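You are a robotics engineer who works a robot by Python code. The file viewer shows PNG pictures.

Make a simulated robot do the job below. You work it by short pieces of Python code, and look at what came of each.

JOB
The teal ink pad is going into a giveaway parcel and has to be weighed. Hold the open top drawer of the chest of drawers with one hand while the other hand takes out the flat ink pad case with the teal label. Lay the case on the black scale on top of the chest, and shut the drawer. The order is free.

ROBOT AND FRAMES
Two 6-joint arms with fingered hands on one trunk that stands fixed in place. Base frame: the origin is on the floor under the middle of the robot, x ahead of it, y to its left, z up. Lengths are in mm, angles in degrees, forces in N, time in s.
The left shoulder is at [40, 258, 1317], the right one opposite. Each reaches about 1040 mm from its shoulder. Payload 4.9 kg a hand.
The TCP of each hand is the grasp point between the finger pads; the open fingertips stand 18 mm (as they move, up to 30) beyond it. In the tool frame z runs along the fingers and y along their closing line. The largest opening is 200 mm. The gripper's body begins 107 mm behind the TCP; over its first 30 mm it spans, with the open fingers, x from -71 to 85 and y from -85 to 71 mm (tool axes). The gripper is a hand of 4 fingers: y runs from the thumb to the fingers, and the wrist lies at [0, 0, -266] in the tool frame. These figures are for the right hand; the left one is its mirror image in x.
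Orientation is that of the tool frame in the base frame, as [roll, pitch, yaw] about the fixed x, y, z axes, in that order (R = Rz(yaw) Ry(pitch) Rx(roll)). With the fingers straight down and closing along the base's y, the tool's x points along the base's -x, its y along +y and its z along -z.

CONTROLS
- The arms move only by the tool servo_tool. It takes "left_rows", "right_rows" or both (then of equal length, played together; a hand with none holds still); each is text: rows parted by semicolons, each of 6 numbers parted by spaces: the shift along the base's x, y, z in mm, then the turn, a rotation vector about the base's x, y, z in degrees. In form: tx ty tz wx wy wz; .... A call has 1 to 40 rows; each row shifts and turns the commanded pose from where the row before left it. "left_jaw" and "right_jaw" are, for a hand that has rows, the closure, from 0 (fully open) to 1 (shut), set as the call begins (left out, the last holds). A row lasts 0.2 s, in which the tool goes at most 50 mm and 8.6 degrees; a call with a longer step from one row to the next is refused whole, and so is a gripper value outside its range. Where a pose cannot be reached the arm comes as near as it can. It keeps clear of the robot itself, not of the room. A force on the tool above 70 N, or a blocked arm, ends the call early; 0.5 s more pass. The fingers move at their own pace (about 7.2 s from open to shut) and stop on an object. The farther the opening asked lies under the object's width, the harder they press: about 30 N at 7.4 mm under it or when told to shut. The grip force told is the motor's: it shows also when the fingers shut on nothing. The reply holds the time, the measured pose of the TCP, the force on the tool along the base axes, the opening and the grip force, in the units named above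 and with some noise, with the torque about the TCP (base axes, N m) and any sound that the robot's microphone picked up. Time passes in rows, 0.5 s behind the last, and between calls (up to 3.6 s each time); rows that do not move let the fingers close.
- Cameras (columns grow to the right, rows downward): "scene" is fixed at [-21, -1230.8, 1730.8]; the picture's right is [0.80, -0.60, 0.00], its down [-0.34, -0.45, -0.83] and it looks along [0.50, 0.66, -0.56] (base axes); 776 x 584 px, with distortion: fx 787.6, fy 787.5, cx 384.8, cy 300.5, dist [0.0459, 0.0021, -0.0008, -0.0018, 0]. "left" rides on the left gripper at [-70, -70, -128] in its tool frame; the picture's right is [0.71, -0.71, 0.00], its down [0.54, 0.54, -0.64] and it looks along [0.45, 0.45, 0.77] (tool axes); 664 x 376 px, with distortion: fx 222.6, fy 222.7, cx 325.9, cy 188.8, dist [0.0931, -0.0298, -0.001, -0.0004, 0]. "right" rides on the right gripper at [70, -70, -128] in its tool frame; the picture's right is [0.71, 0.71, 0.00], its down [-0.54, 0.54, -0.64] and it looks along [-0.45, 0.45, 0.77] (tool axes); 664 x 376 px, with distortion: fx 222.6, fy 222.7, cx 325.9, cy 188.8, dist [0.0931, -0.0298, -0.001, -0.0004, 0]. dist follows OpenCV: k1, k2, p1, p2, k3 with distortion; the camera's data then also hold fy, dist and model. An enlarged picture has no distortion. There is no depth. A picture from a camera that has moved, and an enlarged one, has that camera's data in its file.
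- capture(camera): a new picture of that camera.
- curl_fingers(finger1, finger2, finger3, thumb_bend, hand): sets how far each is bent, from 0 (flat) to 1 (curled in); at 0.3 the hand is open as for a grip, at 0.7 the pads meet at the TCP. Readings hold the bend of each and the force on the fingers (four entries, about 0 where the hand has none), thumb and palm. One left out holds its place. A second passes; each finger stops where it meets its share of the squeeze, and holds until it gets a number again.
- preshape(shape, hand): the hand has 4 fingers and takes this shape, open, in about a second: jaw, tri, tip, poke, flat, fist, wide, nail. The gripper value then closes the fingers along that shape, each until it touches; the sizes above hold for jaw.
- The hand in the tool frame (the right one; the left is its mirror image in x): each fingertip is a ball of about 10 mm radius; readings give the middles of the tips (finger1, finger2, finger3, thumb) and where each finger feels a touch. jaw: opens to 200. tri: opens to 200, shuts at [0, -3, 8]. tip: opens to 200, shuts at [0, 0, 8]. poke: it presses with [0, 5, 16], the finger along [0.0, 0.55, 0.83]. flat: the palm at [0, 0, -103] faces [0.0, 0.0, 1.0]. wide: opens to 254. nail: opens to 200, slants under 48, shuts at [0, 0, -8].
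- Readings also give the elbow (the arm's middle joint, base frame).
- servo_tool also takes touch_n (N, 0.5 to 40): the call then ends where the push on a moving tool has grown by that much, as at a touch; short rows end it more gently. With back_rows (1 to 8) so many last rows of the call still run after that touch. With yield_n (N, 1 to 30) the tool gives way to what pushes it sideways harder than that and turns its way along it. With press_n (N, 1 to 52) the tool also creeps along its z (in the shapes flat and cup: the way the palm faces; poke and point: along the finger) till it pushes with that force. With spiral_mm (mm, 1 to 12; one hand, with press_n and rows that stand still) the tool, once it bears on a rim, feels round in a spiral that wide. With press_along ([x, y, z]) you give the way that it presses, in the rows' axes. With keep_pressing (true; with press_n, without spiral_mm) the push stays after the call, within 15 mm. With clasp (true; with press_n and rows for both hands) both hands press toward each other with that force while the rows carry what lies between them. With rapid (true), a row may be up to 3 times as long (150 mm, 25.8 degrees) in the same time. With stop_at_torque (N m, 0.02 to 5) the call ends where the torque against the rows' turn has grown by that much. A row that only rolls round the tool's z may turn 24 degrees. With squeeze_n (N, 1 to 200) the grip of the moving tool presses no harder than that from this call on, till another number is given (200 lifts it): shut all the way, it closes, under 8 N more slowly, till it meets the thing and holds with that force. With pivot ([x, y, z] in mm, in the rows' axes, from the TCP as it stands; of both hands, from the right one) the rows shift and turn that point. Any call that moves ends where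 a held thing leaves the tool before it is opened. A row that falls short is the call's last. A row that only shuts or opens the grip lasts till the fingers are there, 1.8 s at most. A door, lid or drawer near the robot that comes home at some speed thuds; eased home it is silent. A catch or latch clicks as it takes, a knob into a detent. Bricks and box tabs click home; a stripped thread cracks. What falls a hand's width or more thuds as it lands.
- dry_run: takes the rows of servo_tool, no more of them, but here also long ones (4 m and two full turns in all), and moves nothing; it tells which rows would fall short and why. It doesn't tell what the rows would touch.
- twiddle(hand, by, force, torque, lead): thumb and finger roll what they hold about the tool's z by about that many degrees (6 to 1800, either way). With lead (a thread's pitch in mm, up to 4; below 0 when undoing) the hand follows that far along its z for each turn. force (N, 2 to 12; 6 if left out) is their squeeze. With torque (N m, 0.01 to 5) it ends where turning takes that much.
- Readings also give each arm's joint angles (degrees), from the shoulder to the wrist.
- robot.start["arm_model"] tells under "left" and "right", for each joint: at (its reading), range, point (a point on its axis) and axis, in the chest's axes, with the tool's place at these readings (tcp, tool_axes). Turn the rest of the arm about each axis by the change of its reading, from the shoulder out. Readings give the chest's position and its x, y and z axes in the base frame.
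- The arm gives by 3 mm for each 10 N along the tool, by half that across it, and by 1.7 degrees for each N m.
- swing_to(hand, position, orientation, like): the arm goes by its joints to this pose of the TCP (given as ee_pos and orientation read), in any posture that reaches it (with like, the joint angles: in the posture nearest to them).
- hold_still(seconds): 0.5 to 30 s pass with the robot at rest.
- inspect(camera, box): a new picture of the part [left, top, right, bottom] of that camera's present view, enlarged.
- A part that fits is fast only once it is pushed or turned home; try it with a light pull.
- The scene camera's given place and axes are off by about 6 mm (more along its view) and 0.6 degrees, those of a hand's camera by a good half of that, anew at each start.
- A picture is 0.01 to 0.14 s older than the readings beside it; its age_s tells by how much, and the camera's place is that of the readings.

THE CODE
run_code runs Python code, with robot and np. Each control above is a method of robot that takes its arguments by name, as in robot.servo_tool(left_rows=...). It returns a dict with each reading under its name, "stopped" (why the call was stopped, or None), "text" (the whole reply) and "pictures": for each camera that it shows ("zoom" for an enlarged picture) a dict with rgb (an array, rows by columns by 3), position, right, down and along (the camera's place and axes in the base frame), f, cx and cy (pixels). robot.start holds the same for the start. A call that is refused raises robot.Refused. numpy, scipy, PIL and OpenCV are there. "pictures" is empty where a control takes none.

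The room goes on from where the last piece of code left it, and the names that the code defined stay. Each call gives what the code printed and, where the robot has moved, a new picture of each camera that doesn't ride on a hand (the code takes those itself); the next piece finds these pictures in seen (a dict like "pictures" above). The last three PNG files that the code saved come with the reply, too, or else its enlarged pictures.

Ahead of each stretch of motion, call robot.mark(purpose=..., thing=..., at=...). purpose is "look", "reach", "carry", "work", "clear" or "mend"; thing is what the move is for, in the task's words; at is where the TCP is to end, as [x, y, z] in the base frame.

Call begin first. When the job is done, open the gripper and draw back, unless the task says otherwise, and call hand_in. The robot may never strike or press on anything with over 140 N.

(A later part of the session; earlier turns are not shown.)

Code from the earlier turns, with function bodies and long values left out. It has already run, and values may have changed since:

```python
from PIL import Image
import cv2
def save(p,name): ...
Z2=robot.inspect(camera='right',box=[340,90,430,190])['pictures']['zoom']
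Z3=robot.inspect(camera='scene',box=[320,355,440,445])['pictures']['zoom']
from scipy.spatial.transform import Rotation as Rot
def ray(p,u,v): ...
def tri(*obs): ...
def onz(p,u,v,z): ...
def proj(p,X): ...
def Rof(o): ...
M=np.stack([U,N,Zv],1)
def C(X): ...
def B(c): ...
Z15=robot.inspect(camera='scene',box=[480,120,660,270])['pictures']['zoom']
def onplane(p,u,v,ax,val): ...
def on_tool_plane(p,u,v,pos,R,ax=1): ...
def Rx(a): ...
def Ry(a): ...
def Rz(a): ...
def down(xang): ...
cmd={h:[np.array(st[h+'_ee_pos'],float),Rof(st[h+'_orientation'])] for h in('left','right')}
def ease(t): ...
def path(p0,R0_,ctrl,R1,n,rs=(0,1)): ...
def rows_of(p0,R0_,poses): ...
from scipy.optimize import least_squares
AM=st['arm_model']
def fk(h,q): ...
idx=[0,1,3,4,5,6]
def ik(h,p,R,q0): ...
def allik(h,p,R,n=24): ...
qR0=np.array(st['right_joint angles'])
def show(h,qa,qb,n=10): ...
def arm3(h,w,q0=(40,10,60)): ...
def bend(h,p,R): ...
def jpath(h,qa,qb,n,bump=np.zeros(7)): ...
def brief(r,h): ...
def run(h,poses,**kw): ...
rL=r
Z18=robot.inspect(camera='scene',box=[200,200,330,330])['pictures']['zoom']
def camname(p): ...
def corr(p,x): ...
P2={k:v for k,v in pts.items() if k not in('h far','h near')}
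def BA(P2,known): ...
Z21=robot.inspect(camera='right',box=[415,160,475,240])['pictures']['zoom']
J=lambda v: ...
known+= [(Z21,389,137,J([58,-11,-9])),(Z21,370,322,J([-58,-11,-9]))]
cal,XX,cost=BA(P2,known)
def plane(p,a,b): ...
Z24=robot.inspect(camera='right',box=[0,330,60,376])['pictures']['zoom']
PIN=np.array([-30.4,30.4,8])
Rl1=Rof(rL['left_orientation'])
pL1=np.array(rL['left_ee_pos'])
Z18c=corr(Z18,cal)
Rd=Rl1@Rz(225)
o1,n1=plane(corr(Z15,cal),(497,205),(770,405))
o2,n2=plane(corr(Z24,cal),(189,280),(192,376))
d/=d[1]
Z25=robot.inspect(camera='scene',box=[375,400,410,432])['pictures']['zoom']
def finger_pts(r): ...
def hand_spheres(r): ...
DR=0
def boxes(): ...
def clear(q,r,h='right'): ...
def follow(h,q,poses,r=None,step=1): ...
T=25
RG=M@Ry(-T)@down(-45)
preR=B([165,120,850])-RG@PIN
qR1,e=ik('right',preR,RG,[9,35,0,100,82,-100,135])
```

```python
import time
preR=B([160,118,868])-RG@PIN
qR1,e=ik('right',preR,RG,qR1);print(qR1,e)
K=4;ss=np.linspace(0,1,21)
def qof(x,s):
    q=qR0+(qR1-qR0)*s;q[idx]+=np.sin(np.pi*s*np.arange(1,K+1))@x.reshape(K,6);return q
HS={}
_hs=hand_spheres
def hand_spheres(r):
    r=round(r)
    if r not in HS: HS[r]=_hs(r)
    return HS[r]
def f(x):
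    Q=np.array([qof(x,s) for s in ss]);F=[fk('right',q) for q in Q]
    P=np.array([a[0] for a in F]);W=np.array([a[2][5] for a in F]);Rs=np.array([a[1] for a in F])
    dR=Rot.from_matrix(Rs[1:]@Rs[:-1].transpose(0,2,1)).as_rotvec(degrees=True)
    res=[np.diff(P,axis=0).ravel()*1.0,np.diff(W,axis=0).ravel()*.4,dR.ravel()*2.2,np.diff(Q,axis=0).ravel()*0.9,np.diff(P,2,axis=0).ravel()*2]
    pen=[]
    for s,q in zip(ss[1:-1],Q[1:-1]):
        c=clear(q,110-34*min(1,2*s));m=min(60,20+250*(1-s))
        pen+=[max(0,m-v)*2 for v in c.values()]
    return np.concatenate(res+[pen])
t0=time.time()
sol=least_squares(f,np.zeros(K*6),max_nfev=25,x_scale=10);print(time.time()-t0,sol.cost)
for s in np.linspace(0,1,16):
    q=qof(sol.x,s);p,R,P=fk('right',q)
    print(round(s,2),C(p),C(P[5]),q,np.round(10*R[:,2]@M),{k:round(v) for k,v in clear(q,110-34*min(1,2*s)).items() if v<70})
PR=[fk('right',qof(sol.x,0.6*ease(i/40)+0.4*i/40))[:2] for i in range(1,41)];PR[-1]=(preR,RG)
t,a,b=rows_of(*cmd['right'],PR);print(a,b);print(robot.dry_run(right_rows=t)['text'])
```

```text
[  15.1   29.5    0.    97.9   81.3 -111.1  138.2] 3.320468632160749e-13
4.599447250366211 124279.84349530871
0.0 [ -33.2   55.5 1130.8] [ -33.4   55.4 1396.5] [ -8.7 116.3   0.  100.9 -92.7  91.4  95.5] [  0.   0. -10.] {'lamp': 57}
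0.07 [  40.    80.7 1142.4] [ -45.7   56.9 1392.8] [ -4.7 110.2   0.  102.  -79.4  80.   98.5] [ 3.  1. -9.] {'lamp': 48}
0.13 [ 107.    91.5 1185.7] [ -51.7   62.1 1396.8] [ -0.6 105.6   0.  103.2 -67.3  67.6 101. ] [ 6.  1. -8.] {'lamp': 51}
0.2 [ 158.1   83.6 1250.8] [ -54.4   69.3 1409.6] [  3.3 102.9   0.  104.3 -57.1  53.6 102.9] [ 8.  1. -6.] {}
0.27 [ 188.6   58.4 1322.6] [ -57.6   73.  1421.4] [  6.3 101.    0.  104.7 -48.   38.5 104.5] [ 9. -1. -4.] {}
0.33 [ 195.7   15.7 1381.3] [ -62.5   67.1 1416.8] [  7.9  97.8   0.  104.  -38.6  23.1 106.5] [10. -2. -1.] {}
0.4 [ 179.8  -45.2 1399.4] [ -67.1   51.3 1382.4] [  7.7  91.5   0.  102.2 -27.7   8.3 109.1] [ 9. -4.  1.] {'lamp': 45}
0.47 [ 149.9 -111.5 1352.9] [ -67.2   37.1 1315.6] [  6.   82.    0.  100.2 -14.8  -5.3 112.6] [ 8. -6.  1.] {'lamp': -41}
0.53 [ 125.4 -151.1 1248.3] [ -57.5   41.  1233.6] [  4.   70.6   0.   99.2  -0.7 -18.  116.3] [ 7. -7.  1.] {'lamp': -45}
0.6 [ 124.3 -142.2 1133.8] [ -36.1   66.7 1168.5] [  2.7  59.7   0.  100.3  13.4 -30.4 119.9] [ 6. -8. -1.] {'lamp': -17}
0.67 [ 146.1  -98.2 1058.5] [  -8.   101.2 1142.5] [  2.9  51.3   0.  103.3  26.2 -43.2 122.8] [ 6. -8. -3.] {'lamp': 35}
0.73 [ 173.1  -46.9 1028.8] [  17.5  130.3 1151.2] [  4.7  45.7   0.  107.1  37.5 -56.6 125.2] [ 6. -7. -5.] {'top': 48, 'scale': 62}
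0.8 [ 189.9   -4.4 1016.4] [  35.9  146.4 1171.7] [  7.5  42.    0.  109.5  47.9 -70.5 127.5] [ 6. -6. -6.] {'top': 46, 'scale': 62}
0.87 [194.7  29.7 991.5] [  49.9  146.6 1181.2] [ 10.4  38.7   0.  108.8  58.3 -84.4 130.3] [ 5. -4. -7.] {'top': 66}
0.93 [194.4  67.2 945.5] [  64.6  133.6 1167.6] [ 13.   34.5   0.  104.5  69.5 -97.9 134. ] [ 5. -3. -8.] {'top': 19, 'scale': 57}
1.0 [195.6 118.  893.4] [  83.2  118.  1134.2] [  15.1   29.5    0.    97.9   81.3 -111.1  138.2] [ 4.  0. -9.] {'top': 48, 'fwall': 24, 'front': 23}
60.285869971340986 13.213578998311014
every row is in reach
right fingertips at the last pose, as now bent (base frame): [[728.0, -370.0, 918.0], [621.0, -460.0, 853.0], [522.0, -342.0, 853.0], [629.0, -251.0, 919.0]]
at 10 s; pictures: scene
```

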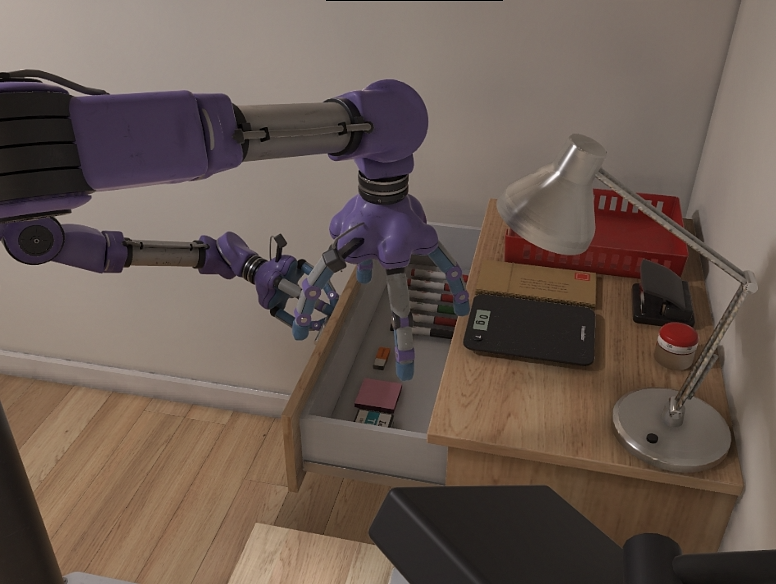

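```python
best=None
for b0 in ([-22,0,20,0,0,0],[-25,10,15,0,-10,0],[-20,-10,20,0,15,0],[-30,20,10,20,-20,0],[-20,0,20,40,0,-40],[-20,0,20,-40,0,40]):
    x0=np.zeros((K,6));x0[0]=b0
    s_=least_squares(f,x0.ravel(),max_nfev=40,x_scale=10);print(b0,s_.cost)
    if best is None or s_.cost<best.cost:best=s_
sol=best
for s in np.linspace(0,1,16):
    q=qof(sol.x,s);p,R,P=fk('right',q)
    print(round(s,2),C(p),C(P[5]),q,np.round(10*R[:,2]@M),{k:round(v) for k,v in clear(q,110-34*min(1,2*s)).items() if v<70},'elbow',P[3])
```

```text
[-22, 0, 20, 0, 0, 0] 12084.165940951618
[-25, 10, 15, 0, -10, 0] 12084.173432666586
[-20, -10, 20, 0, 15, 0] 12084.165811437193
[-30, 20, 10, 20, -20, 0] 12084.175315266932
[-20, 0, 20, 40, 0, -40] 12084.179577588373
[-20, 0, 20, -40, 0, 40] 12084.165334187019
0.0 [ -33.2   55.5 1130.8] [ -33.4   55.4 1396.5] [ -8.7 116.3   0.  100.9 -92.7  91.4  95.5] [  0.   0. -10.] {'lamp': 57} elbow [  97.4 -592.7 1475.5]
0.07 [  -6.6   62.2 1111.2] [ -37.7   46.8 1374.7] [-10.8 114.8   0.  100.  -85.1  84.4 104.4] [  1.   1. -10.] {'lamp': 60} elbow [ 101.5 -597.  1464.4]
0.13 [  21.    68.1 1093. ] [ -43.6   37.5 1348.9] [-13.4 113.2   0.   98.9 -76.4  77.  112. ] [  2.   1. -10.] {'lamp': 69} elbow [ 105.8 -601.3 1452.2]
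0.2 [  49.2   72.7 1075.4] [ -51.3   28.2 1317.3] [-16.7 111.6   0.   97.6 -66.   69.1 117.4] [ 4.  2. -9.] {'lamp': 65} elbow [ 110.9 -605.2 1439.1]
0.27 [  76.8   75.6 1058.6] [ -59.7   22.2 1280.2] [-20.8 110.3   0.   96.5 -53.5  60.6 120.6] [ 5.  2. -8.] {'lamp': 64} elbow [ 116.5 -608.2 1426.1]
0.33 [ 102.5   77.8 1042.9] [ -67.    23.8 1240.3] [-25.3 109.3   0.   96.3 -39.3  51.7 121.9] [ 6.  2. -7.] {} elbow [ 122.2 -610.5 1414.2]
0.4 [ 125.8   81.7 1028.2] [ -71.4   36.8 1200.6] [-29.4 108.1   0.   97.7 -23.9  42.3 121.9] [ 7.  2. -6.] {} elbow [ 125.6 -612.8 1402.1]
0.47 [ 145.1   87.7 1015. ] [ -73.3   62.8 1164.3] [-32.2 106.    0.  101.1  -8.   31.9 120.7] [ 8.  1. -6.] {'top': 62} elbow [ 122.4 -616.9 1386.3]
0.53 [ 157.4   93.5 1004.3] [ -73.5   99.8 1135.6] [-32.9 101.5   0.  106.2   7.8  19.5 118.4] [ 9. -0. -5.] {'top': 59} elbow [ 107.8 -623.9 1361.4]
0.6 [161.3  97.3 995.4] [ -69.9  141.3 1118.7] [-30.9  93.8   0.  112.1  22.9   4.5 115.1] [ 9. -2. -5.] {'top': 66} elbow [  80.7 -630.5 1321.2]
0.67 [160.3 101.7 986.6] [ -59.3  177.8 1115.3] [-26.2  83.    0.  117.2  37.  -13.3 111.7] [ 8. -3. -5.] {} elbow [  49.1 -628.5 1261.5]
0.73 [161.7 108.7 976. ] [ -40.8  199.7 1122. ] [-19.4  70.2   0.  120.1  49.4 -33.  109.6] [ 8. -3. -5.] {'side': 67} elbow [  28.9 -609.3 1187.1]
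0.8 [168.6 115.4 961.6] [ -16.4  201.4 1131.8] [-11.2  57.4   0.  119.6  60.  -53.6 110.7] [ 7. -3. -6.] {'top': 68, 'side': 62, 'front': 69} elbow [  33.1 -572.5 1113.4]
0.87 [178.2 117.2 941.4] [  12.3  183.4 1138.1] [ -2.4  46.1   0.  115.2  68.5 -73.7 116.1] [ 6. -2. -7.] {'top': 49, 'side': 60, 'fwall': 56, 'front': 52} elbow [  61.7 -527.2 1057.2]
0.93 [186.4 115.3 916.1] [  44.8  151.9 1137.9] [  6.4  37.1   0.  107.5  75.4 -92.8 125.8] [ 5. -1. -8.] {'top': 40, 'side': 62, 'fwall': 40, 'front': 37} elbow [ 105.6 -483.  1024.6]
1.0 [195.6 118.  893.4] [  83.2  118.  1134.2] [  15.1   29.5    0.    97.9   81.3 -111.1  138.2] [ 4.  0. -9.] {'top': 48, 'fwall': 24, 'front': 23} elbow [ 156.1 -441.9 1011.9]
at 10 s; pictures: none, as the robot has not moved
```

```python
def f2(x):
    pen=[]
    for s in np.linspace(.3,.85,34):
        q=qof(x,s);pen.append(3*max(0,min(106-q[1],q[5]+22)-4))
    return np.r_[f(x),pen]
sol2=least_squares(f2,sol.x,max_nfev=60,x_scale=10);print(sol2.cost)
sg=np.linspace(0,1,201);F=[fk('right',qof(sol2.x,s)) for s in sg]
dl=np.array([max(np.linalg.norm(b[0]-a[0])/22,np.degrees(Rot.from_matrix(b[1]@a[1].T).magnitude())/8.3) for a,b in zip(F,F[1:])]);Lc=np.r_[0,np.cumsum(dl)];print(Lc[-1])
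def prof(n,ramp=4):
    w=np.minimum(1,np.minimum(np.arange(1,n+1),np.arange(n,0,-1))/ramp);return np.cumsum(w)/w.sum()
n=int(np.ceil(Lc[-1]))+3
sv=np.interp(prof(n)*Lc[-1],Lc,sg)
PR=[fk('right',qof(sol2.x,s))[:2] for s in sv];PR[-1]=(preR,RG)
for s,(p,R) in zip(sv,PR):
    q=qof(sol2.x,s);print(C(p),q,{k:round(v) for k,v in clear(q,110-34*min(1,2*s)).items() if v<60})
gR=B([141,119.5,749])-RG@PIN
RP=Rz(-60)@RG;plR=B([284,-119,927])-RP@PIN
t,a,b=rows_of(*cmd['right'],PR);print(n,a,b)
ext=[(gR,RG),(gR+[10,10,170],RG),(B([270,50,965])-Rz(-25)@RG@PIN,Rz(-25)@RG),(plR+[0,0,25],RP),(plR,RP)]
print(robot.dry_run(right_rows=rows_of(*cmd['right'],(PR+ext)[-40:])[0])['text'])
follow('right',qR1,ext,62)
```

```text
12541.98969335577
23.212081862117163
[ -28.9   56.5 1127.8] [ -9.  116.2   0.  100.8 -91.6  90.2  97.1] {'lamp': 57}
[ -20.4   58.5 1121.7] [ -9.7 115.8   0.  100.7 -89.4  87.9 100.2] {'lamp': 57}
[  -7.4   61.3 1112.9] [-10.7 115.4   0.  100.6 -85.9  84.3 104.8] {'lamp': 58}
[  10.1   65.1 1101.4] [-12.3 114.7   0.  100.2 -81.1  79.4 110.4] {}
[  27.7   68.5 1089.9] [-14.1 114.1   0.   99.8 -75.8  74.3 115.2] {}
[  45.3   71.5 1078.4] [-16.2 113.5   0.   99.3 -69.9  69.  119.3] {}
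[  63.    73.6 1066.8] [-18.6 113.1   0.   98.8 -63.2  63.3 122.6] {}
[  80.9   74.9 1055.3] [-21.4 112.9   0.   98.5 -55.6  57.1 125.2] {}
[  98.9   75.5 1044. ] [-24.5 113.    0.   98.3 -46.9  50.5 127.3] {}
[ 116.6   76.2 1033.2] [-27.6 113.4   0.   98.8 -37.3  43.5 128.7] {}
[ 133.2   78.  1023.3] [-30.4 113.8   0.   99.9 -27.   36.3 129.6] {}
[ 147.7   81.4 1014.4] [-32.6 114.    0.  101.7 -16.5  28.9 129.9] {}
[ 158.5   85.9 1006.8] [-34.  113.3   0.  104.3  -5.9  21.4 129.5] {'top': 59}
[ 164.7   90.5 1000.7] [-34.4 111.6   0.  107.5   4.5  13.7 128.4] {'top': 59}
[165.8  94.4 996.1] [-33.7 108.3   0.  110.9  14.6   5.6 126.5] {}
[162.8  97.5 992.5] [-32.  103.3   0.  114.3  24.4  -3.1 123.9] {}
[157.3 100.6 989. ] [-29.3  96.4   0.  117.5  34.  -12.7 120.7] {}
[152.2 104.6 984.5] [-25.3  87.5   0.  120.   43.5 -23.6 117.4] {}
[150.8 109.8 978. ] [-20.2  77.    0.  121.4  52.4 -36.  114.6] {}
[155.  114.6 968.9] [-14.3  66.2   0.  120.9  60.2 -49.1 113.4] {}
[162.8 117.  957. ] [ -8.4  56.5   0.  118.7  66.4 -61.8 114.5] {'side': 58}
[171.1 117.  942.9] [ -2.7  48.5   0.  115.2  71.1 -73.7 117.7] {'top': 50, 'side': 57, 'fwall': 57, 'front': 52}
[178.4 115.6 927.8] [  2.5  42.1   0.  110.8  74.6 -84.8 122.4] {'top': 43, 'side': 58, 'fwall': 47, 'front': 42}
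[184.7 114.6 912.8] [  7.5  36.8   0.  106.   77.5 -95.3 128.1] {'top': 40, 'fwall': 38, 'front': 35}
[189.4 115.2 902.4] [  11.2   33.1    0.   102.1   79.4 -103.   133. ] {'top': 43, 'fwall': 31, 'front': 29}
[193.3 116.7 896.2] [  13.8   30.7    0.    99.3   80.6 -108.4  136.4] {'top': 47, 'fwall': 27, 'front': 25}
[195.6 118.  893.4] [  15.1   29.5    0.    97.9   81.3 -111.1  138.2] {'top': 48, 'fwall': 24, 'front': 23}
27 21.27764123556543 8.02674915717616
right hand would fall short: row 20, 21, 22, 23, 24, 25, 26, 27, 28, 29, 30, 31, 32 (row 20: joint 6 at its end (1 is at the shoulder); short by 9.0 mm and 6.0 degrees; another posture of the arm reaches the last pose)
right fingertips at the last pose, as now bent (base frame): [[918.0, -592.0, 978.0], [787.0, -545.0, 912.0], [840.0, -400.0, 912.0], [972.0, -447.0, 978.0]]
0 [176.6 119.5 774.4] [  8.6  26.4   0.   88.9  70.8 -94.  122.2] 0.0 {'top': 52, 'side': 7, 'fwall': 11, 'front': 23, 'floor': 2, 'pink': 29}
1 [190.7 120.7 944.4] [  17.4   32.6    0.   101.9   88.3 -117.8  145.7] 0.0 {'front': 55}
2 [302.2  35.  990.4] [  38.7   15.6    0.    81.5   61.8 -118.9  160. ] 0.0 {'top': 56, 'scale': 51}
3 [ 301.8 -149.8  977.4] [ 66.8  15.7   0.   28.9  28.  -85.  166.2] 0.0 {'top': 42, 'scale': 27, 'lamp': 42}
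4 [ 301.8 -149.8  952.4] [ 66.8  15.5   0.   25.4  26.3 -80.5 164.4] 0.0 {'top': 17, 'scale': 2, 'env': 52, 'lamp': 46}
at 10 s; pictures: scene
```

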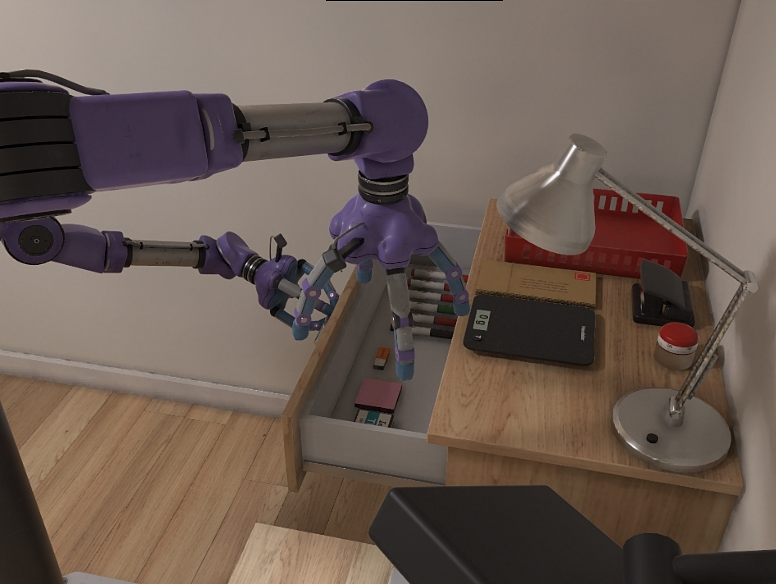

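```python
def jac(h,q):
    m=AM[h];R=np.eye(3);p,_,P=fk(h,q);Jc=[]
    for i in idx:
        a=np.array(m['axis'][i]);a=a/np.linalg.norm(a);w=R@a
        Jc.append(np.r_[np.cross(w,p-P[i])/1000,w*0.3])
        R=R@Rot.from_rotvec(a*np.radians(q[i]-m['at'][i])).as_matrix()
    return np.array(Jc).T
K=6
def f3(x,wt=14,lam=0.02):
    sg=np.linspace(.1,.9,33);Q=np.array([qof(x,s) for s in sg]);pen=[]
    for a,b in zip(Q,Q[1:]):
        Jm=jac('right',(a+b)/2);pen.append(wt*lam**2*np.linalg.solve(Jm.T@Jm+lam**2*np.eye(6),(b-a)[idx]))
    return np.r_[f(x),np.ravel(pen)]
def mkrows(x,vmax=26,wmax=8.0):
    sg=np.linspace(0,1,201);F=[fk('right',qof(x,s)) for s in sg]
    dl=np.array([max(np.linalg.norm(b[0]-a[0])/vmax,np.degrees(Rot.from_matrix(b[1]@a[1].T).magnitude())/wmax) for a,b in zip(F,F[1:])]);Lc=np.r_[0,np.cumsum(dl)]
    n=int(np.ceil(Lc[-1]))+3;sv=np.interp(prof(n)*Lc[-1],Lc,sg)
    PR=[fk('right',qof(x,s))[:2] for s in sv];PR[-1]=(preR,RG);return sv,PR
sols=[]
for x0 in (np.r_[sol.x,np.zeros(12)],np.r_[[-20,-15,20,-20,20,0],np.zeros(30)]):
    s3=least_squares(f3,x0,max_nfev=25,x_scale=10);sols.append(s3);print('cost',s3.cost)
    sv,PR=mkrows(s3.x)
    for s,(p,R) in list(zip(sv,PR))[::2]:
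        q=qof(s3.x,s);print(C(p),q,{k:round(v) for k,v in clear(q,110-34*min(1,2*s)).items() if v<60})
    print(len(PR),robot.dry_run(right_rows=rows_of(*cmd['right'],(PR+ext)[:40])[0])['text'])
```

```text
cost 13911.568438633982
[ -28.7   57.7 1126.8] [ -9.7 116.7   0.  100.3 -90.2  90.1  96.2] {'lamp': 57}
[  -4.4   67.3 1108.2] [-14.8 118.7   0.   97.5 -77.9  83.8  99.2] {}
[  35.4   81.  1081.7] [-22.3 119.6   0.   93.4 -58.4  75.6  99.6] {'lamp': 59}
[  68.9   89.5 1060.3] [-29.1 118.8   0.   90.4 -39.9  69.9  97.8] {'lamp': 58}
[  98.4   93.5 1042.3] [-34.6 117.4   0.   89.7 -22.7  63.6  97.6] {}
[ 125.2   96.4 1027. ] [-37.3 113.4   0.   92.8  -6.6  53.6  97.7] {}
[ 143.8   97.5 1015.7] [-36.4 105.    0.   99.2   7.6  39.3  96.3] {}
[ 155.1   99.4 1005.6] [-32.6  92.5   0.  106.9  19.   21.3  95.8] {'top': 59}
[164.1 102.5 994.5] [-27.5  78.7   0.  113.3  26.9   1.7  99.6] {}
[170.9 103.4 982.2] [-22.1  66.    0.  117.7  33.2 -18.4 106.7] {}
[176.4 105.  967.9] [-15.1  54.3   0.  120.1  41.8 -41.5 113.7] {}
[183.8 111.2 948.2] [ -5.4  43.6   0.  118.3  54.9 -67.5 118.9] {'top': 54, 'front': 56}
[189.5 113.8 922.5] [  4.2  36.1   0.  111.   67.7 -89.1 125.8] {'top': 43, 'fwall': 42, 'front': 40}
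[193.1 115.5 900.7] [  11.8   31.4    0.   102.1   77.2 -104.6  134.1] {'top': 44, 'fwall': 30, 'front': 28}
[195.6 118.  893.4] [  15.1   29.5    0.    97.9   81.3 -111.1  138.2] {'top': 48, 'fwall': 24, 'front': 23}
29 every row is in reach
right fingertips at the last pose, as now bent (base frame): [[918.0, -592.0, 978.0], [787.0, -545.0, 912.0], [840.0, -400.0, 912.0], [972.0, -447.0, 978.0]]
cost 13911.573033214025
[ -28.7   57.7 1126.8] [ -9.7 116.7   0.  100.3 -90.2  90.1  96.2] {'lamp': 57}
[  -4.4   67.3 1108.2] [-14.8 118.7   0.   97.5 -77.9  83.7  99.2] {}
[  35.4   81.  1081.6] [-22.3 119.6   0.   93.5 -58.4  75.6  99.6] {'lamp': 59}
[  69.    89.5 1060.3] [-29.1 118.9   0.   90.4 -39.9  69.8  97.8] {'lamp': 58}
[  98.6   93.5 1042.2] [-34.6 117.4   0.   89.7 -22.7  63.5  97.6] {}
[ 125.4   96.3 1027. ] [-37.3 113.4   0.   92.9  -6.6  53.5  97.7] {}
[ 143.9   97.5 1015.6] [-36.3 105.    0.   99.3   7.6  39.1  96.3] {}
[ 155.2   99.4 1005.6] [-32.6  92.5   0.  106.9  18.9  21.2  95.9] {'top': 59}
[164.1 102.5 994.5] [-27.5  78.6   0.  113.4  26.8   1.6  99.7] {}
[170.9 103.4 982.2] [-22.1  66.    0.  117.7  33.1 -18.6 106.8] {}
[176.4 105.  967.9] [-15.1  54.2   0.  120.1  41.7 -41.6 113.8] {}
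[183.8 111.2 948.1] [ -5.4  43.5   0.  118.3  54.9 -67.6 118.9] {'top': 54, 'front': 56}
[189.6 113.9 922.4] [  4.2  36.1   0.  111.   67.7 -89.2 125.7] {'top': 43, 'fwall': 42, 'front': 40}
[193.1 115.5 900.7] [  11.8   31.4    0.   102.1   77.3 -104.6  134.1] {'top': 44, 'fwall': 30, 'front': 28}
[195.6 118.  893.4] [  15.1   29.5    0.    97.9   81.3 -111.1  138.2] {'top': 48, 'fwall': 24, 'front': 23}
29 every row is in reach
right fingertips at the last pose, as now bent (base frame): [[918.0, -593.0, 977.0], [787.0, -545.0, 912.0], [840.0, -400.0, 912.0], [972.0, -447.0, 977.0]]
at 10 s; pictures: scene
```

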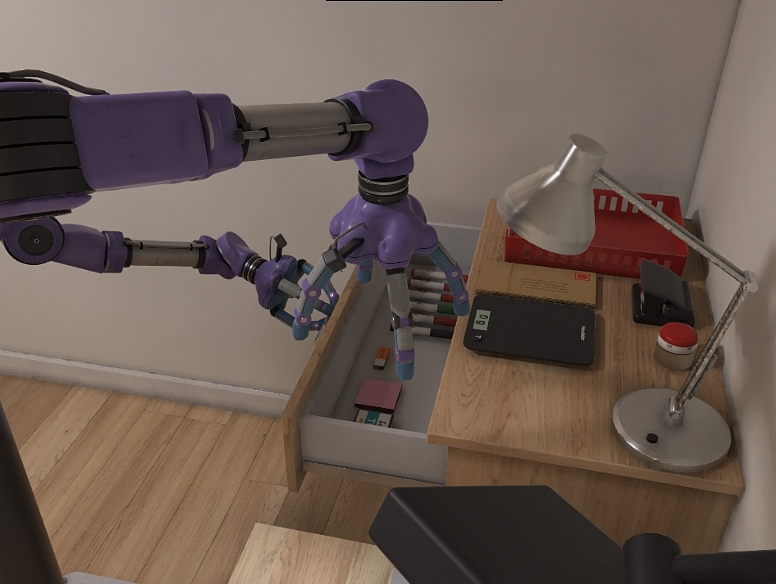

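```python
n=len(PR)
for d in ([0,3,0],[0,1.5,0],[0,.7,0],[0,-.7,0],[0,-1.5,0],[0,-3,0],[2,0,0],[-2,0,0],[0,0,2],[0,0,-2]):
    P_=[(p+np.array(d)*np.sin(np.pi*(i+1)/n),R) for i,(p,R) in enumerate(PR)]
    print(d,robot.dry_run(right_rows=rows_of(*cmd['right'],P_+ext)[0])['text'].split('\n')[0][-170:])
```

```text
[0, 3, 0]  26, 27, 28, 29, 30, 31, 32, 33, 34 (row 26: joint 2 at its end (1 is at the shoulder); short by 3.0 mm and 2.0 degrees; another posture of the arm reaches the last pose)
[0, 1.5, 0] every row is in reach
[0, 0.7, 0] every row is in reach
[0, -0.7, 0] every row is in reach
[0, -1.5, 0] every row is in reach
[0, -3, 0] every row is in reach
[2, 0, 0]  26, 27, 28, 29, 30, 31, 32, 33, 34 (row 26: joint 2 at its end (1 is at the shoulder); short by 3.0 mm and 2.0 degrees; another posture of the arm reaches the last pose)
[-2, 0, 0]  hand would fall short: row 18 (row 18: the arm can't take that pose from this posture; short by 6.0 mm and 7.0 degrees; another posture of the arm reaches the last pose)
[0, 0, 2] every row is in reach
[0, 0, -2]  26, 27, 28, 29, 30, 31, 32, 33, 34 (row 26: joint 2 at its end (1 is at the shoulder); short by 3.0 mm and 2.0 degrees; another posture of the arm reaches the last pose)
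at 10 s; pictures: scene
```

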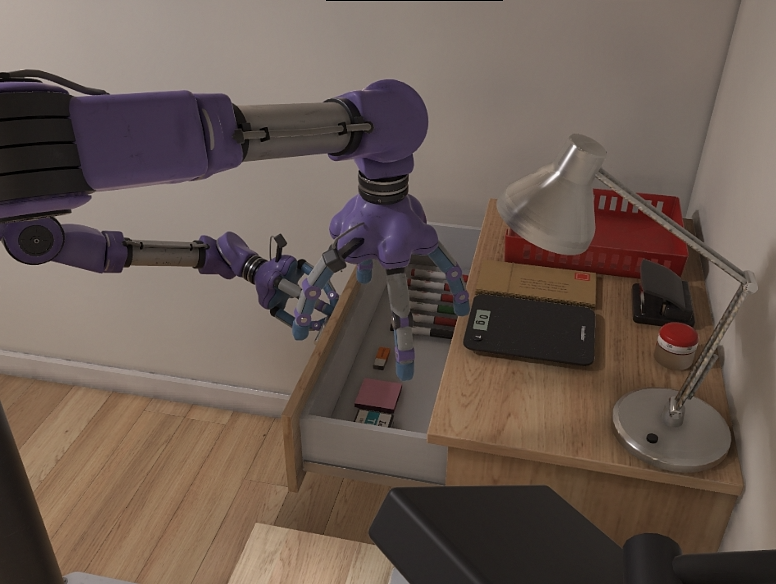

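```python
def f4(x,wt,lam,gap):
    pen=[]
    for s in np.linspace(.2,.85,34):
        q=qof(x,s);pen.append(3*max(0,min(q[1]-(90-gap*0.8),gap*1.2-q[5])))
    return np.r_[f3(x,wt,lam),pen]
def robust(PR):
    n=len(PR);o=[]
    for d in ([0,0,0],[0,3,0],[0,1.5,0],[0,-1.5,0],[0,-3,0],[2,0,0],[-2,0,0],[0,0,2],[0,0,-2],[2,-1.5,-2],[-2,-1.5,2]):
        P_=[(p+np.array(d)*np.sin(np.pi*(i+1)/n),R) for i,(p,R) in enumerate(PR)]
        o.append(int(robot.dry_run(right_rows=rows_of(*cmd['right'],(P_+ext)[:40])[0])['text'].startswith('every')))
    return o
var=[]
for wt,lam,gap in [(14,.02,30),(30,.02,30)]:
    s4=least_squares(f4,s3.x,max_nfev=25,x_scale=10,args=(wt,lam,gap));var.append(s4);print('cost',s4.cost)
    sv,PR=mkrows(s4.x)
    for s,(p,R) in list(zip(sv,PR))[::2]:
        q=qof(s4.x,s);print(C(p),q,{k:round(v) for k,v in clear(q,110-34*min(1,2*s)).items() if v<60})
    print(len(PR),robust(PR))
```

```text
cost 15049.042210070267
[ -29.6   57.6 1127.4] [ -9.6 116.6   0.  100.2 -90.3  90.5  95.8] {'lamp': 58}
[ -10.4   66.1 1112.3] [-14.1 117.7   0.   96.6 -78.6  86.2  96.6] {}
[  19.6   77.2 1091.4] [-20.6 117.2   0.   91.5 -61.1  81.4  94.9] {'lamp': 60}
[  46.1   85.8 1073.9] [-26.2 114.8   0.   88.1 -45.2  77.8  92.1] {'lamp': 59}
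[  71.7   91.4 1058.7] [-30.5 111.4   0.   87.5 -30.5  72.3  92. ] {}
[  95.1   95.6 1044.8] [-32.3 105.5   0.   90.1 -18.   63.9  93.9] {}
[ 113.3   97.9 1033.5] [-31.6  95.8   0.   94.4  -8.1  53.7  94.2] {}
[ 129.6   99.  1023.1] [-29.5  83.4   0.   99.3   0.2  41.9  93.2] {}
[ 148.5  100.3 1009. ] [-27.   70.8   0.  104.8   8.2  26.8  94.5] {'top': 59}
[166.5 100.9 992.4] [-24.5  62.2   0.  110.5  16.7   7.7 100.8] {}
[177.6 101.1 978.1] [-21.   56.7   0.  115.8  26.7 -14.5 109. ] {}
[182.5 104.  965. ] [-14.7  50.7   0.  119.2  39.6 -40.1 115.4] {}
[187.1 110.1 946.8] [ -5.4  42.9   0.  117.8  54.3 -66.2 120.1] {'top': 51, 'fwall': 59, 'front': 54}
[191.8 113.4 921.9] [  4.1  36.    0.  110.8  67.3 -88.1 126.5] {'top': 43, 'fwall': 41, 'front': 38}
[194.1 115.5 900.5] [  11.7   31.4    0.   102.1   77.1 -104.2  134.3] {'top': 45, 'fwall': 29, 'front': 28}
[195.6 118.  893.4] [  15.1   29.5    0.    97.9   81.3 -111.1  138.2] {'top': 48, 'fwall': 24, 'front': 23}
31 [1, 1, 1, 1, 1, 0, 1, 1, 0, 0, 0]
cost 16317.474246510907
[ -29.6   58.7 1127.1] [-10.1 117.2   0.  100.  -89.6  90.4  95.5] {'lamp': 58}
[  -7.1   71.8 1110.3] [-16.8 120.8   0.   95.8 -74.7  85.6  94.8] {}
[  27.3   87.3 1088.1] [-24.3 121.4   0.   90.7 -55.7  81.3  92. ] {'lamp': 57}
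[  54.    96.6 1071.7] [-29.1 118.2   0.   88.  -41.   78.   90.5] {'lamp': 59}
[  78.7  101.2 1057.5] [-32.  113.6   0.   88.2 -28.   72.1  92.2] {}
[ 101.1  103.1 1044.6] [-33.  106.7   0.   91.  -16.4  63.1  94.4] {}
[ 118.5  103.1 1034.1] [-31.9  96.4   0.   95.4  -6.8  52.5  94.4] {}
[ 134.1  102.4 1024. ] [-29.5  83.3   0.  100.3   1.3  40.3  92.9] {}
[ 153.2  101.8 1010.3] [-26.3  69.3   0.  105.7   8.6  24.7  93.6] {}
[172.2 100.3 993.2] [-23.1  58.6   0.  111.1  16.1   4.8  99.3] {}
[183.9  99.  978.3] [-19.2  51.8   0.  115.9  25.  -17.7 107.6] {}
[189.4 101.8 965.4] [-13.1  46.    0.  119.1  36.9 -42.5 115.2] {}
[193.1 107.7 947.6] [ -4.7  39.9   0.  117.7  51.1 -67.2 121.4] {'top': 51, 'fwall': 59, 'front': 53}
[195.2 111.5 922.1] [  4.3  34.6   0.  111.   65.  -88.2 127.9] {'top': 43, 'fwall': 41, 'front': 38}
[195.2 115.  900.2] [  11.8   31.     0.   102.2   76.3 -104.2  134.9] {'top': 45, 'fwall': 29, 'front': 28}
[195.6 118.  893.4] [  15.1   29.5    0.    97.9   81.3 -111.1  138.2] {'top': 48, 'fwall': 24, 'front': 23}
31 [1, 1, 1, 1, 1, 0, 1, 1, 0, 0, 0]
at 10 s; pictures: scene
```

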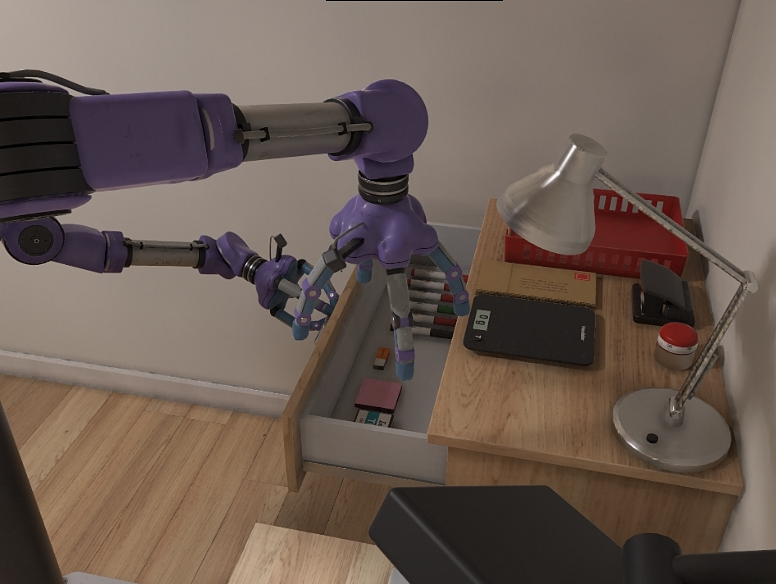

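```python
sv,PR=mkrows(var[0].x);n=len(PR);fa=np.array([.86,.1,-.5])
for k in (1,.5,0,-.5,-1,-1.5,-2,-2.5,-3,-4):
    P_=[(p+k*fa*np.sin(np.pi*(i+1)/n),R) for i,(p,R) in enumerate(PR)]
    print(k,robot.dry_run(right_rows=rows_of(*cmd['right'],P_+ext)[0])['text'].split('\n')[0][:220])
```

```text
1 right hand would fall short: row 29, 30, 31, 32, 33, 34, 35, 36 (row 29: joint 2 at its end (1 is at the shoulder); short by 9.0 mm and 6.0 degrees; another posture of the arm reaches the last pose)
0.5 every row is in reach
0 every row is in reach
-0.5 every row is in reach
-1 every row is in reach
-1.5 every row is in reach
-2 every row is in reach
-2.5 right hand would fall short: row 14, 15 (row 14: the arm can't take that pose from this posture; short by 5.0 mm and 5.0 degrees; another posture of the arm reaches the last pose)
-3 right hand would fall short: row 14, 15, 20, 21, 22, 23 (row 14: the arm can't take that pose from this posture; short by 7.0 mm and 7.0 degrees; another posture of the arm reaches the last pose)
-4 right hand would fall short: row 14, 15, 16, 28, 29, 30, 31, 32, 33, 34, 35, 36 (row 14: the arm can't take that pose from this posture; short by 7.0 mm and 8.0 degrees; another posture of the arm reaches the last pose)
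at 10 s; pictures: scene
```

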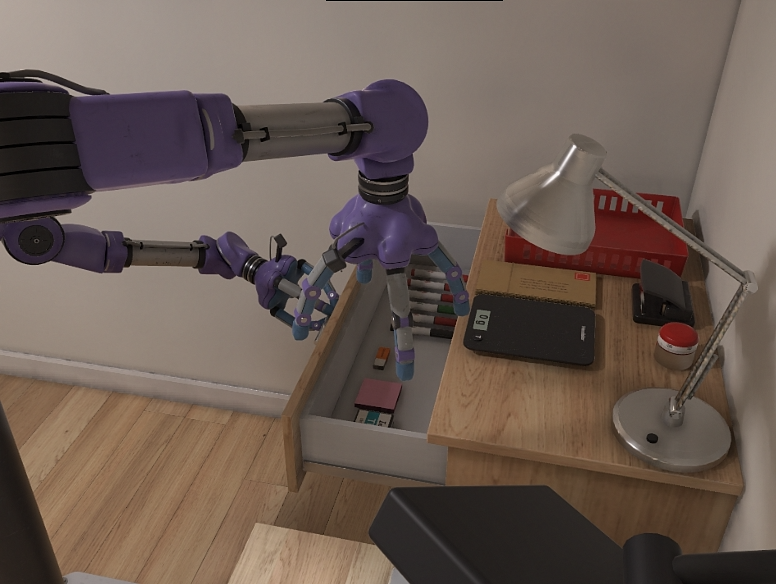

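```python
P_=[(p-0.8*fa*np.sin(np.pi*(i+1)/n),R) for i,(p,R) in enumerate(PR)]
robot.mark(purpose='reach',thing='flat ink pad case with the teal label',at=list(gR))
r=run('right',P_,right_jaw=0.36)
print({k:v for k,v in r.items() if k.startswith('left_f')})
rR1=r
R1=robot.capture(camera='right')['pictures']['right']; save(R1,'r1.png')
print(proj(R1,B([139,119.5,756])))
Z26=robot.inspect(camera='right',box=[236,60,416,220])['pictures']['zoom']; save(Z26,'z26.png')
```

```text
t 16.9 stopped None | C [196.4 118.  893.7] cmd [195.6 118.  893.4]
{'ee_pos': [622.6, -358.4, 893.7], 'orientation': [-161.9, -17.6, -7.4], 'force': [-0.9, -0.1, -0.4], 'torque': [0.02, 0.02, -0.01], 'width': 127.4, 'gripper_force': 0.0, 'shape': 'jaw', 'bend': [0.45, 0.45, 0.45, 0.45], 'finger forces': [0.0, 0.0, 0.1, 0.1, 0.0, 0.0], 'fingertips': [[74.1, 1.1, 8.2], [0.4, 73.4, 8.0], [-72.9, 0.3, 7.8], [-0.4, -73.6, 7.9]], 'joint angles': [15.1, 29.4, 0.0, 97.9, 81.1, -111.1, 137.9], 'elbow': [158.8, -441.0, 1012.5]}
{"right joints allow a turn about the tool's z of": [30.0, -310.0]}
{'left_force': [5.1, -4.3, -0.4], 'left_finger forces': [14.3, 13.9, 14.0, 0.1, 13.9, 0.1], 'left_fingertips': [[-10.4, 0.1, 7.6], [1.5, 18.7, 6.6], [19.0, 1.8, 5.5], [-0.2, -13.2, 6.2]]}
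[[324.9 198. ]]
at 17 s; pictures: scene, r1.png, z26.png
```

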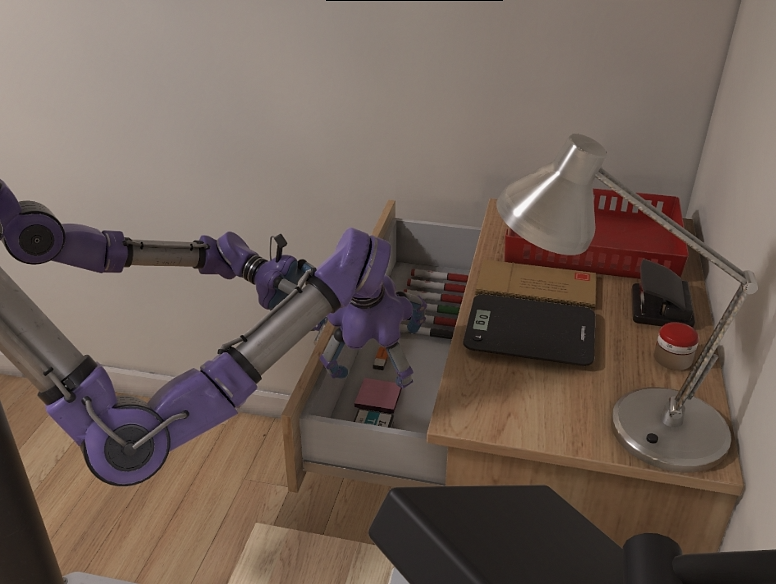

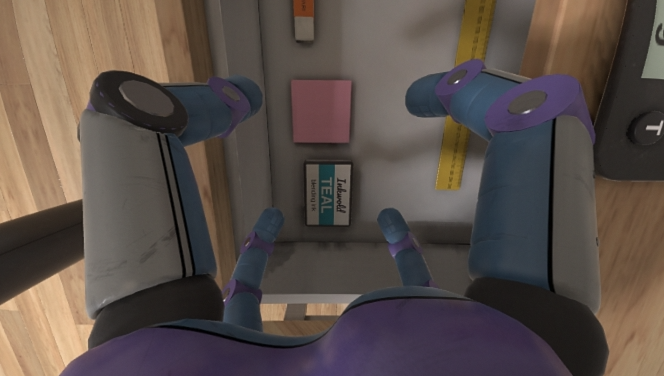

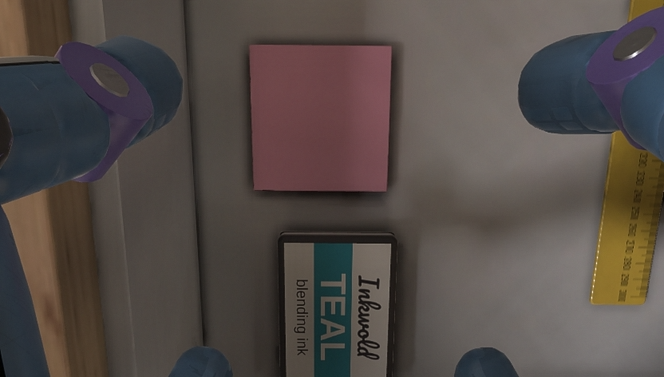

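```python
Z27=robot.inspect(camera='right',box=[250,145,410,245])['pictures']['zoom']
def savebig(p,name,k=2,gain=1.5):
    Image.fromarray(np.clip(p['rgb']*float(gain),0,255).astype('uint8')).resize((p['rgb'].shape[1]*k,p['rgb'].shape[0]*k),Image.BICUBIC).save(name)
savebig(Z27,'z27.png')
Z28=robot.inspect(camera='scene',box=[300,310,460,440])['pictures']['zoom'];save(Z28,'z28.png')
Z29=robot.inspect(camera='right',box=[190,40,480,330])['pictures']['zoom'];savebig(Z29,'z29.png',2,1.2)
for p in (R1,Z26,Z27,Z29):p['_cam']=1
Rr1=Rof(r['right_orientation']);pr1=np.array(r['right_ee_pos']);tips1=np.array(r['right_fingertips'])@Rr1.T+pr1
print(proj(Z27,tips1)*2,proj(Z26,tips1),proj(corr(Z28,cal),tips1))
```

```text
[[1312.9 -322.5]
 [1080.9  560.8]
 [ 208.7  563.4]
 [ -17.4 -321. ]] [[547.6  94. ]
 [473.8 374.9]
 [196.4 375.7]
 [124.5  94.5]] [[538.3  79.9]
 [487.3 315.8]
 [222.4 278.9]
 [277.5  46.1]]
at 17 s; pictures: z27.png, z28.png, z29.png
```

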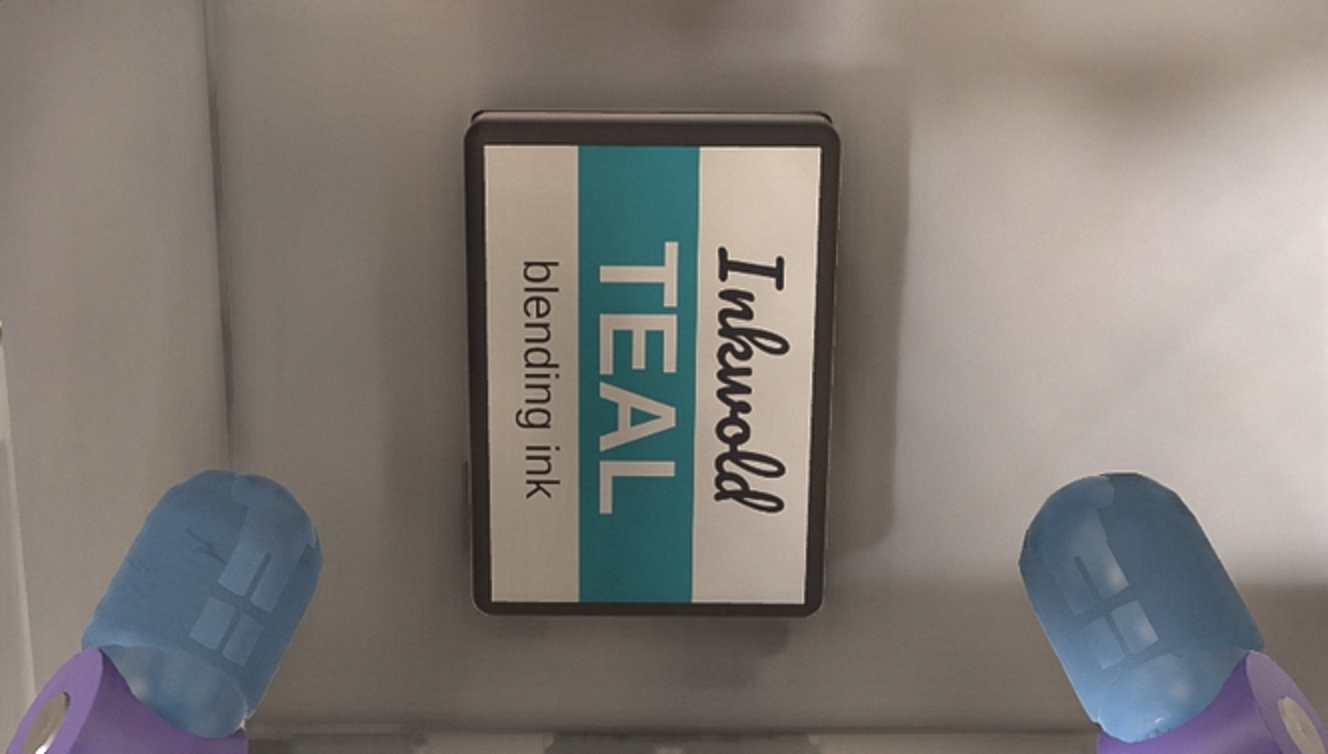

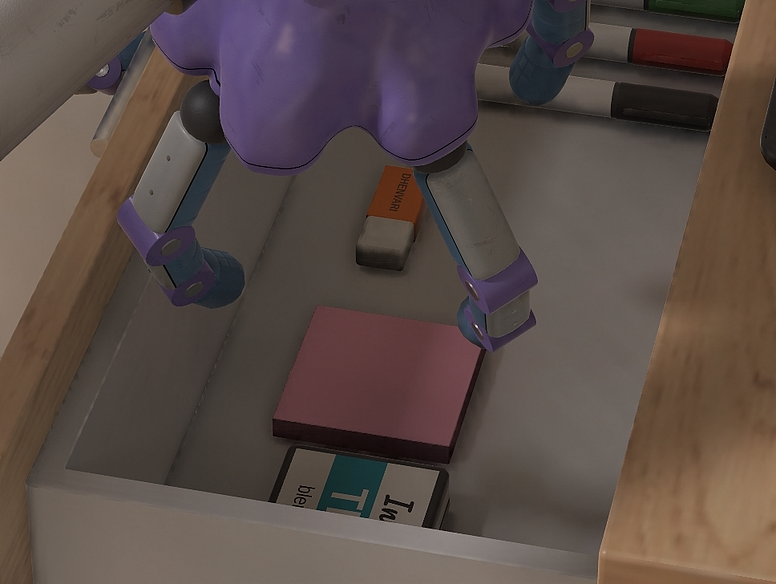

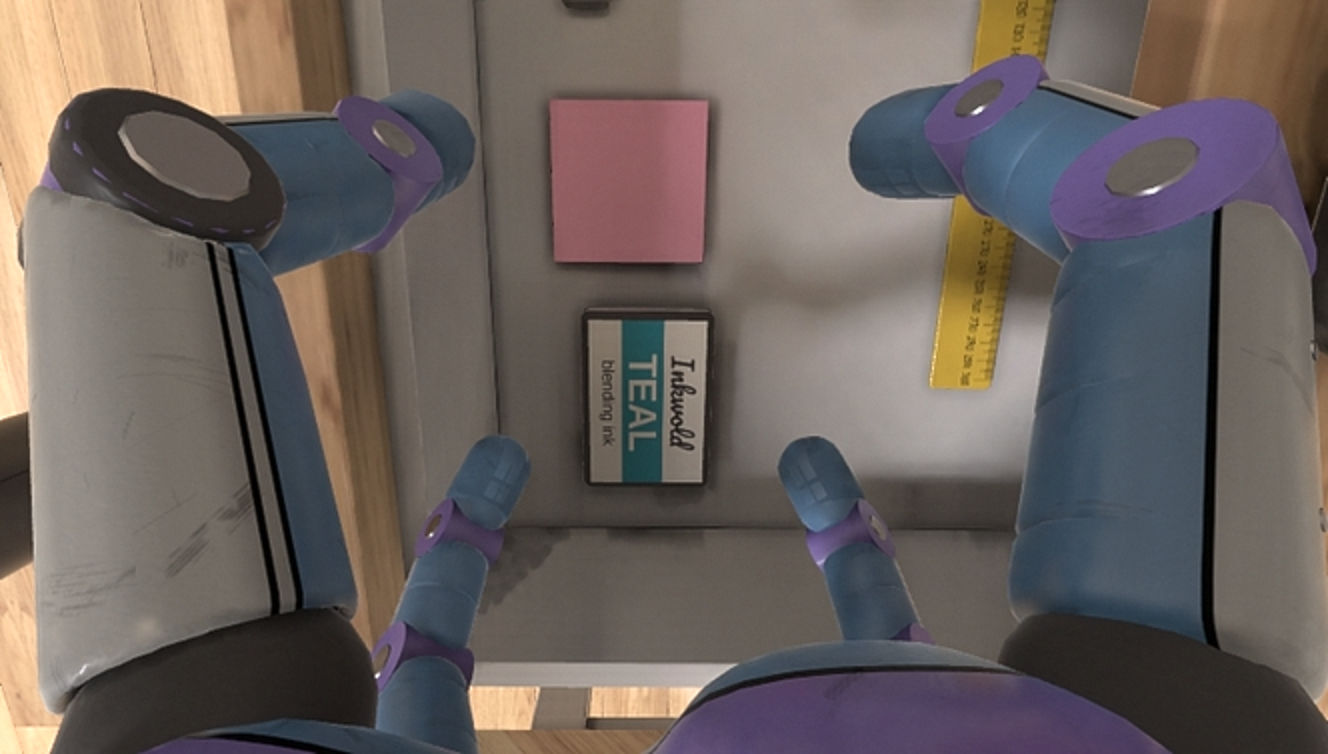

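```python
known2=known+[(Z27,119,278,tips1[2]),(Z27,552.5,279,tips1[1]),(Z26,563,88,tips1[0]),(Z26,137,87,tips1[3]),(Z28,219,278,tips1[2]),(Z28,536,79,tips1[0]),(Z28,484,318,tips1[1])]
P3=dict(P2)
P3['pink near-left(top)']+=((Z26,254,190),);P3['pink near-right']+=((Z26,387,191.5),);P3['pink far-right']+=((Z26,391,46),);P3['pink far-left']+=((Z26,250,44.5),)
P3['teal far-left']+=((Z27,289,72.5),);P3['teal far-right']+=((Z27,350,73),)
P3['h near']+=((Z28,98,146),)
P3['T']+=((R1,654,128),)
cal,XX,cost=BA(P3,known2);print(np.round(cal,2).tolist(),cost)
for k in XX:print(k,C(XX[k]))
zt=(XX['teal far-left'][2]+XX['teal far-right'][2])/2
Zc=corr(Z27,cal)
lab=np.array([C(onz(Zc,q[0]/2,q[1]/2,zt)) for q in [(485,145),(821,148),(804,603),(491,601)]]);print(lab,lab.mean(0))
print('outline',[C(onz(Zc,q[0]/2,q[1]/2,zt-3)) for q in [(464,150),(841,150),(825,595),(472,595),(650,120),(650,616)]])
Zc=corr(Z29,cal)
print('side wall foot',[C(onz(Zc,325,264,z)) for z in(733,738,743)],'top',[C(onz(Zc,300,331,z)) for z in(840,845,850)])
print('front wall foot',[C(onz(Zc,245,140,z)) for z in(733,738,743)],'top',[C(onz(Zc,208,180,z)) for z in(840,845,850)])
```

```text
[-1.63, -2.22, -2.92, -0.31, 0.11, 0.03, -3.16, 0.18, 3.81, -0.14, -0.31, -0.06, 2.61, 0.5, -0.71, 0.0, 0.12, -0.0] 17.571463621635175
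pink near-left(top) [211.8 167.  741.7]
pink near-right [211.4  92.  741.4]
pink far-right [286.   92.  741.7]
pink far-left [286.2 166.5 742.3]
teal far-left [184.3 132.7 753.4]
teal far-right [184.  111.4 753. ]
top corner [ -0.2  -4.5 898.5]
front top outer [ 17.3 233.7 869.5]
front top inner [ 14.1 216.3 874.1]
front bottom outer [ 15.3 232.7 699.8]
box inner corner [ 59.  203.8 842.4]
disp1 [319.4 -38.8 914.6]
disp2 [319.1 -62.9 915. ]
disp3 [259.1 -62.9 914.8]
disp4 [258.9 -38.6 914.9]
T [230.8 -50.5 919.4]
stamp [ 484.1 -222.2  909.4]
env corner [500.1 -27.3 910.5]
env corner2 [ 397.6 -247.6  906.4]
eraser1 [384.2 159.4 746.5]
eraser2 [383.3 137.4 747. ]
h near [315.3 271.8 789.3]
lampel [ 113.5 -406.4 1169.7]
[[184.1 149.1 753.2]
 [183.9  90.2 753.2]
 [ 97.4  90.4 753.2]
 [ 97.4 149.6 753.2]] [140.7 119.8 753.2]
outline [array([182.7, 153.1, 750.2]), array([183. ,  86.3, 750.2]), array([ 97.7,  86.2, 750.2]), array([ 97.3, 153.4, 750.2]), array([188.2, 120.2, 750.2]), array([ 93.1, 119.5, 750.2])]
side wall foot [array([ 59. , 117.3, 733. ]), array([ 61.7, 117.4, 738. ]), array([ 64.4, 117.5, 743. ])] top [array([ 56.2, 139.1, 840. ]), array([ 60.4, 138.7, 845. ]), array([ 64.6, 138.3, 850. ])]
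front wall foot [array([201.4, 201.8, 733. ]), array([201.8, 200.5, 738. ]), array([202.3, 199.3, 743. ])] top [array([182.9, 202.9, 840. ]), array([184.1, 200.9, 845. ]), array([185.2, 199. , 850. ])]
at 17 s; pictures: none, as the robot has not moved
```

```python
PIN=np.array([-31.1,31.1,8])
gR=B([140.5,119.8,745.7])-RG@PIN
robot.mark(purpose='reach',thing='flat ink pad case with the teal label',at=list(gR))
a=gR+M@np.array([3,0,20])
PP=path(*cmd['right'],[a+M@np.array([8,0,40]),a],RG,8)
follow('right',qR1,PP,72,2)
r=run('right',PP,right_jaw=0.41)
Z30=robot.inspect(camera='right',box=[240,130,420,270])['pictures']['zoom'];Z30['_cam']=1
im=np.clip(Z30['rgb']*1.5,0,255).astype('uint8')
for q in proj(corr(Z30,cal),B(lab)): cv2.circle(im,(int(round(q[0])),int(round(q[1]))),2,(255,0,0),-1)
Image.fromarray(im).resize((1328,754),Image.BICUBIC).save('z30.png')
Z31=robot.inspect(camera='scene',box=[280,320,460,460])['pictures']['zoom'];save(Z31,'z31.png')
```

```text
0 [195.  118.1 888.7] [  14.7   29.4    0.    97.6   80.8 -110.4  137.6] 0.0 {'top': 49, 'fwall': 24, 'front': 24}
2 [190.9 118.9 857.3] [  12.6   28.6    0.    95.8   77.6 -105.8  133.3] 0.0 {'top': 50, 'side': 51, 'fwall': 12, 'front': 22}
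4 [184.9 119.6 818.3] [  10.5   27.6    0.    92.9   74.1 -100.2  128.1] 0.0 {'top': 50, 'side': 36, 'fwall': 9, 'front': 21, 'floor': 43}
6 [180.6 119.8 794.6] [  9.4  26.9   0.   90.9  72.3 -96.8 124.9] 0.0 {'top': 51, 'side': 19, 'fwall': 9, 'front': 21, 'floor': 19, 'pink': 52}
7 [180.  119.8 791.5] [  9.2  26.9   0.   90.6  72.  -96.4 124.5] 0.0 {'top': 51, 'side': 17, 'fwall': 9, 'front': 21, 'floor': 16, 'pink': 49}
t 18.8 stopped None | C [181.  119.7 791. ] cmd [180.  119.8 791.5]
{'ee_pos': [609.7, -367.0, 791.0], 'orientation': [-161.9, -17.5, -8.0], 'force': [-0.4, -0.3, -0.9], 'torque': [-0.01, 0.01, -0.01], 'width': 117.3, 'gripper_force': 0.1, 'shape': 'jaw', 'bend': [0.46, 0.46, 0.46, 0.46], 'finger forces': [0.0, 0.1, 0.1, 0.0, 0.0, 0.0], 'fingertips': [[69.4, 0.0, 8.3], [0.1, 69.1, 8.0], [-68.9, 0.1, 7.6], [-0.2, -68.1, 7.9]], 'joint angles': [9.3, 26.6, 0.0, 90.6, 71.5, -96.3, 124.7], 'elbow': [125.0, -425.7, 993.6]}
{"right joints allow a turn about the tool's z of": [40.0, -290.0]}
at 19 s; pictures: scene, z30.png, z31.png
```

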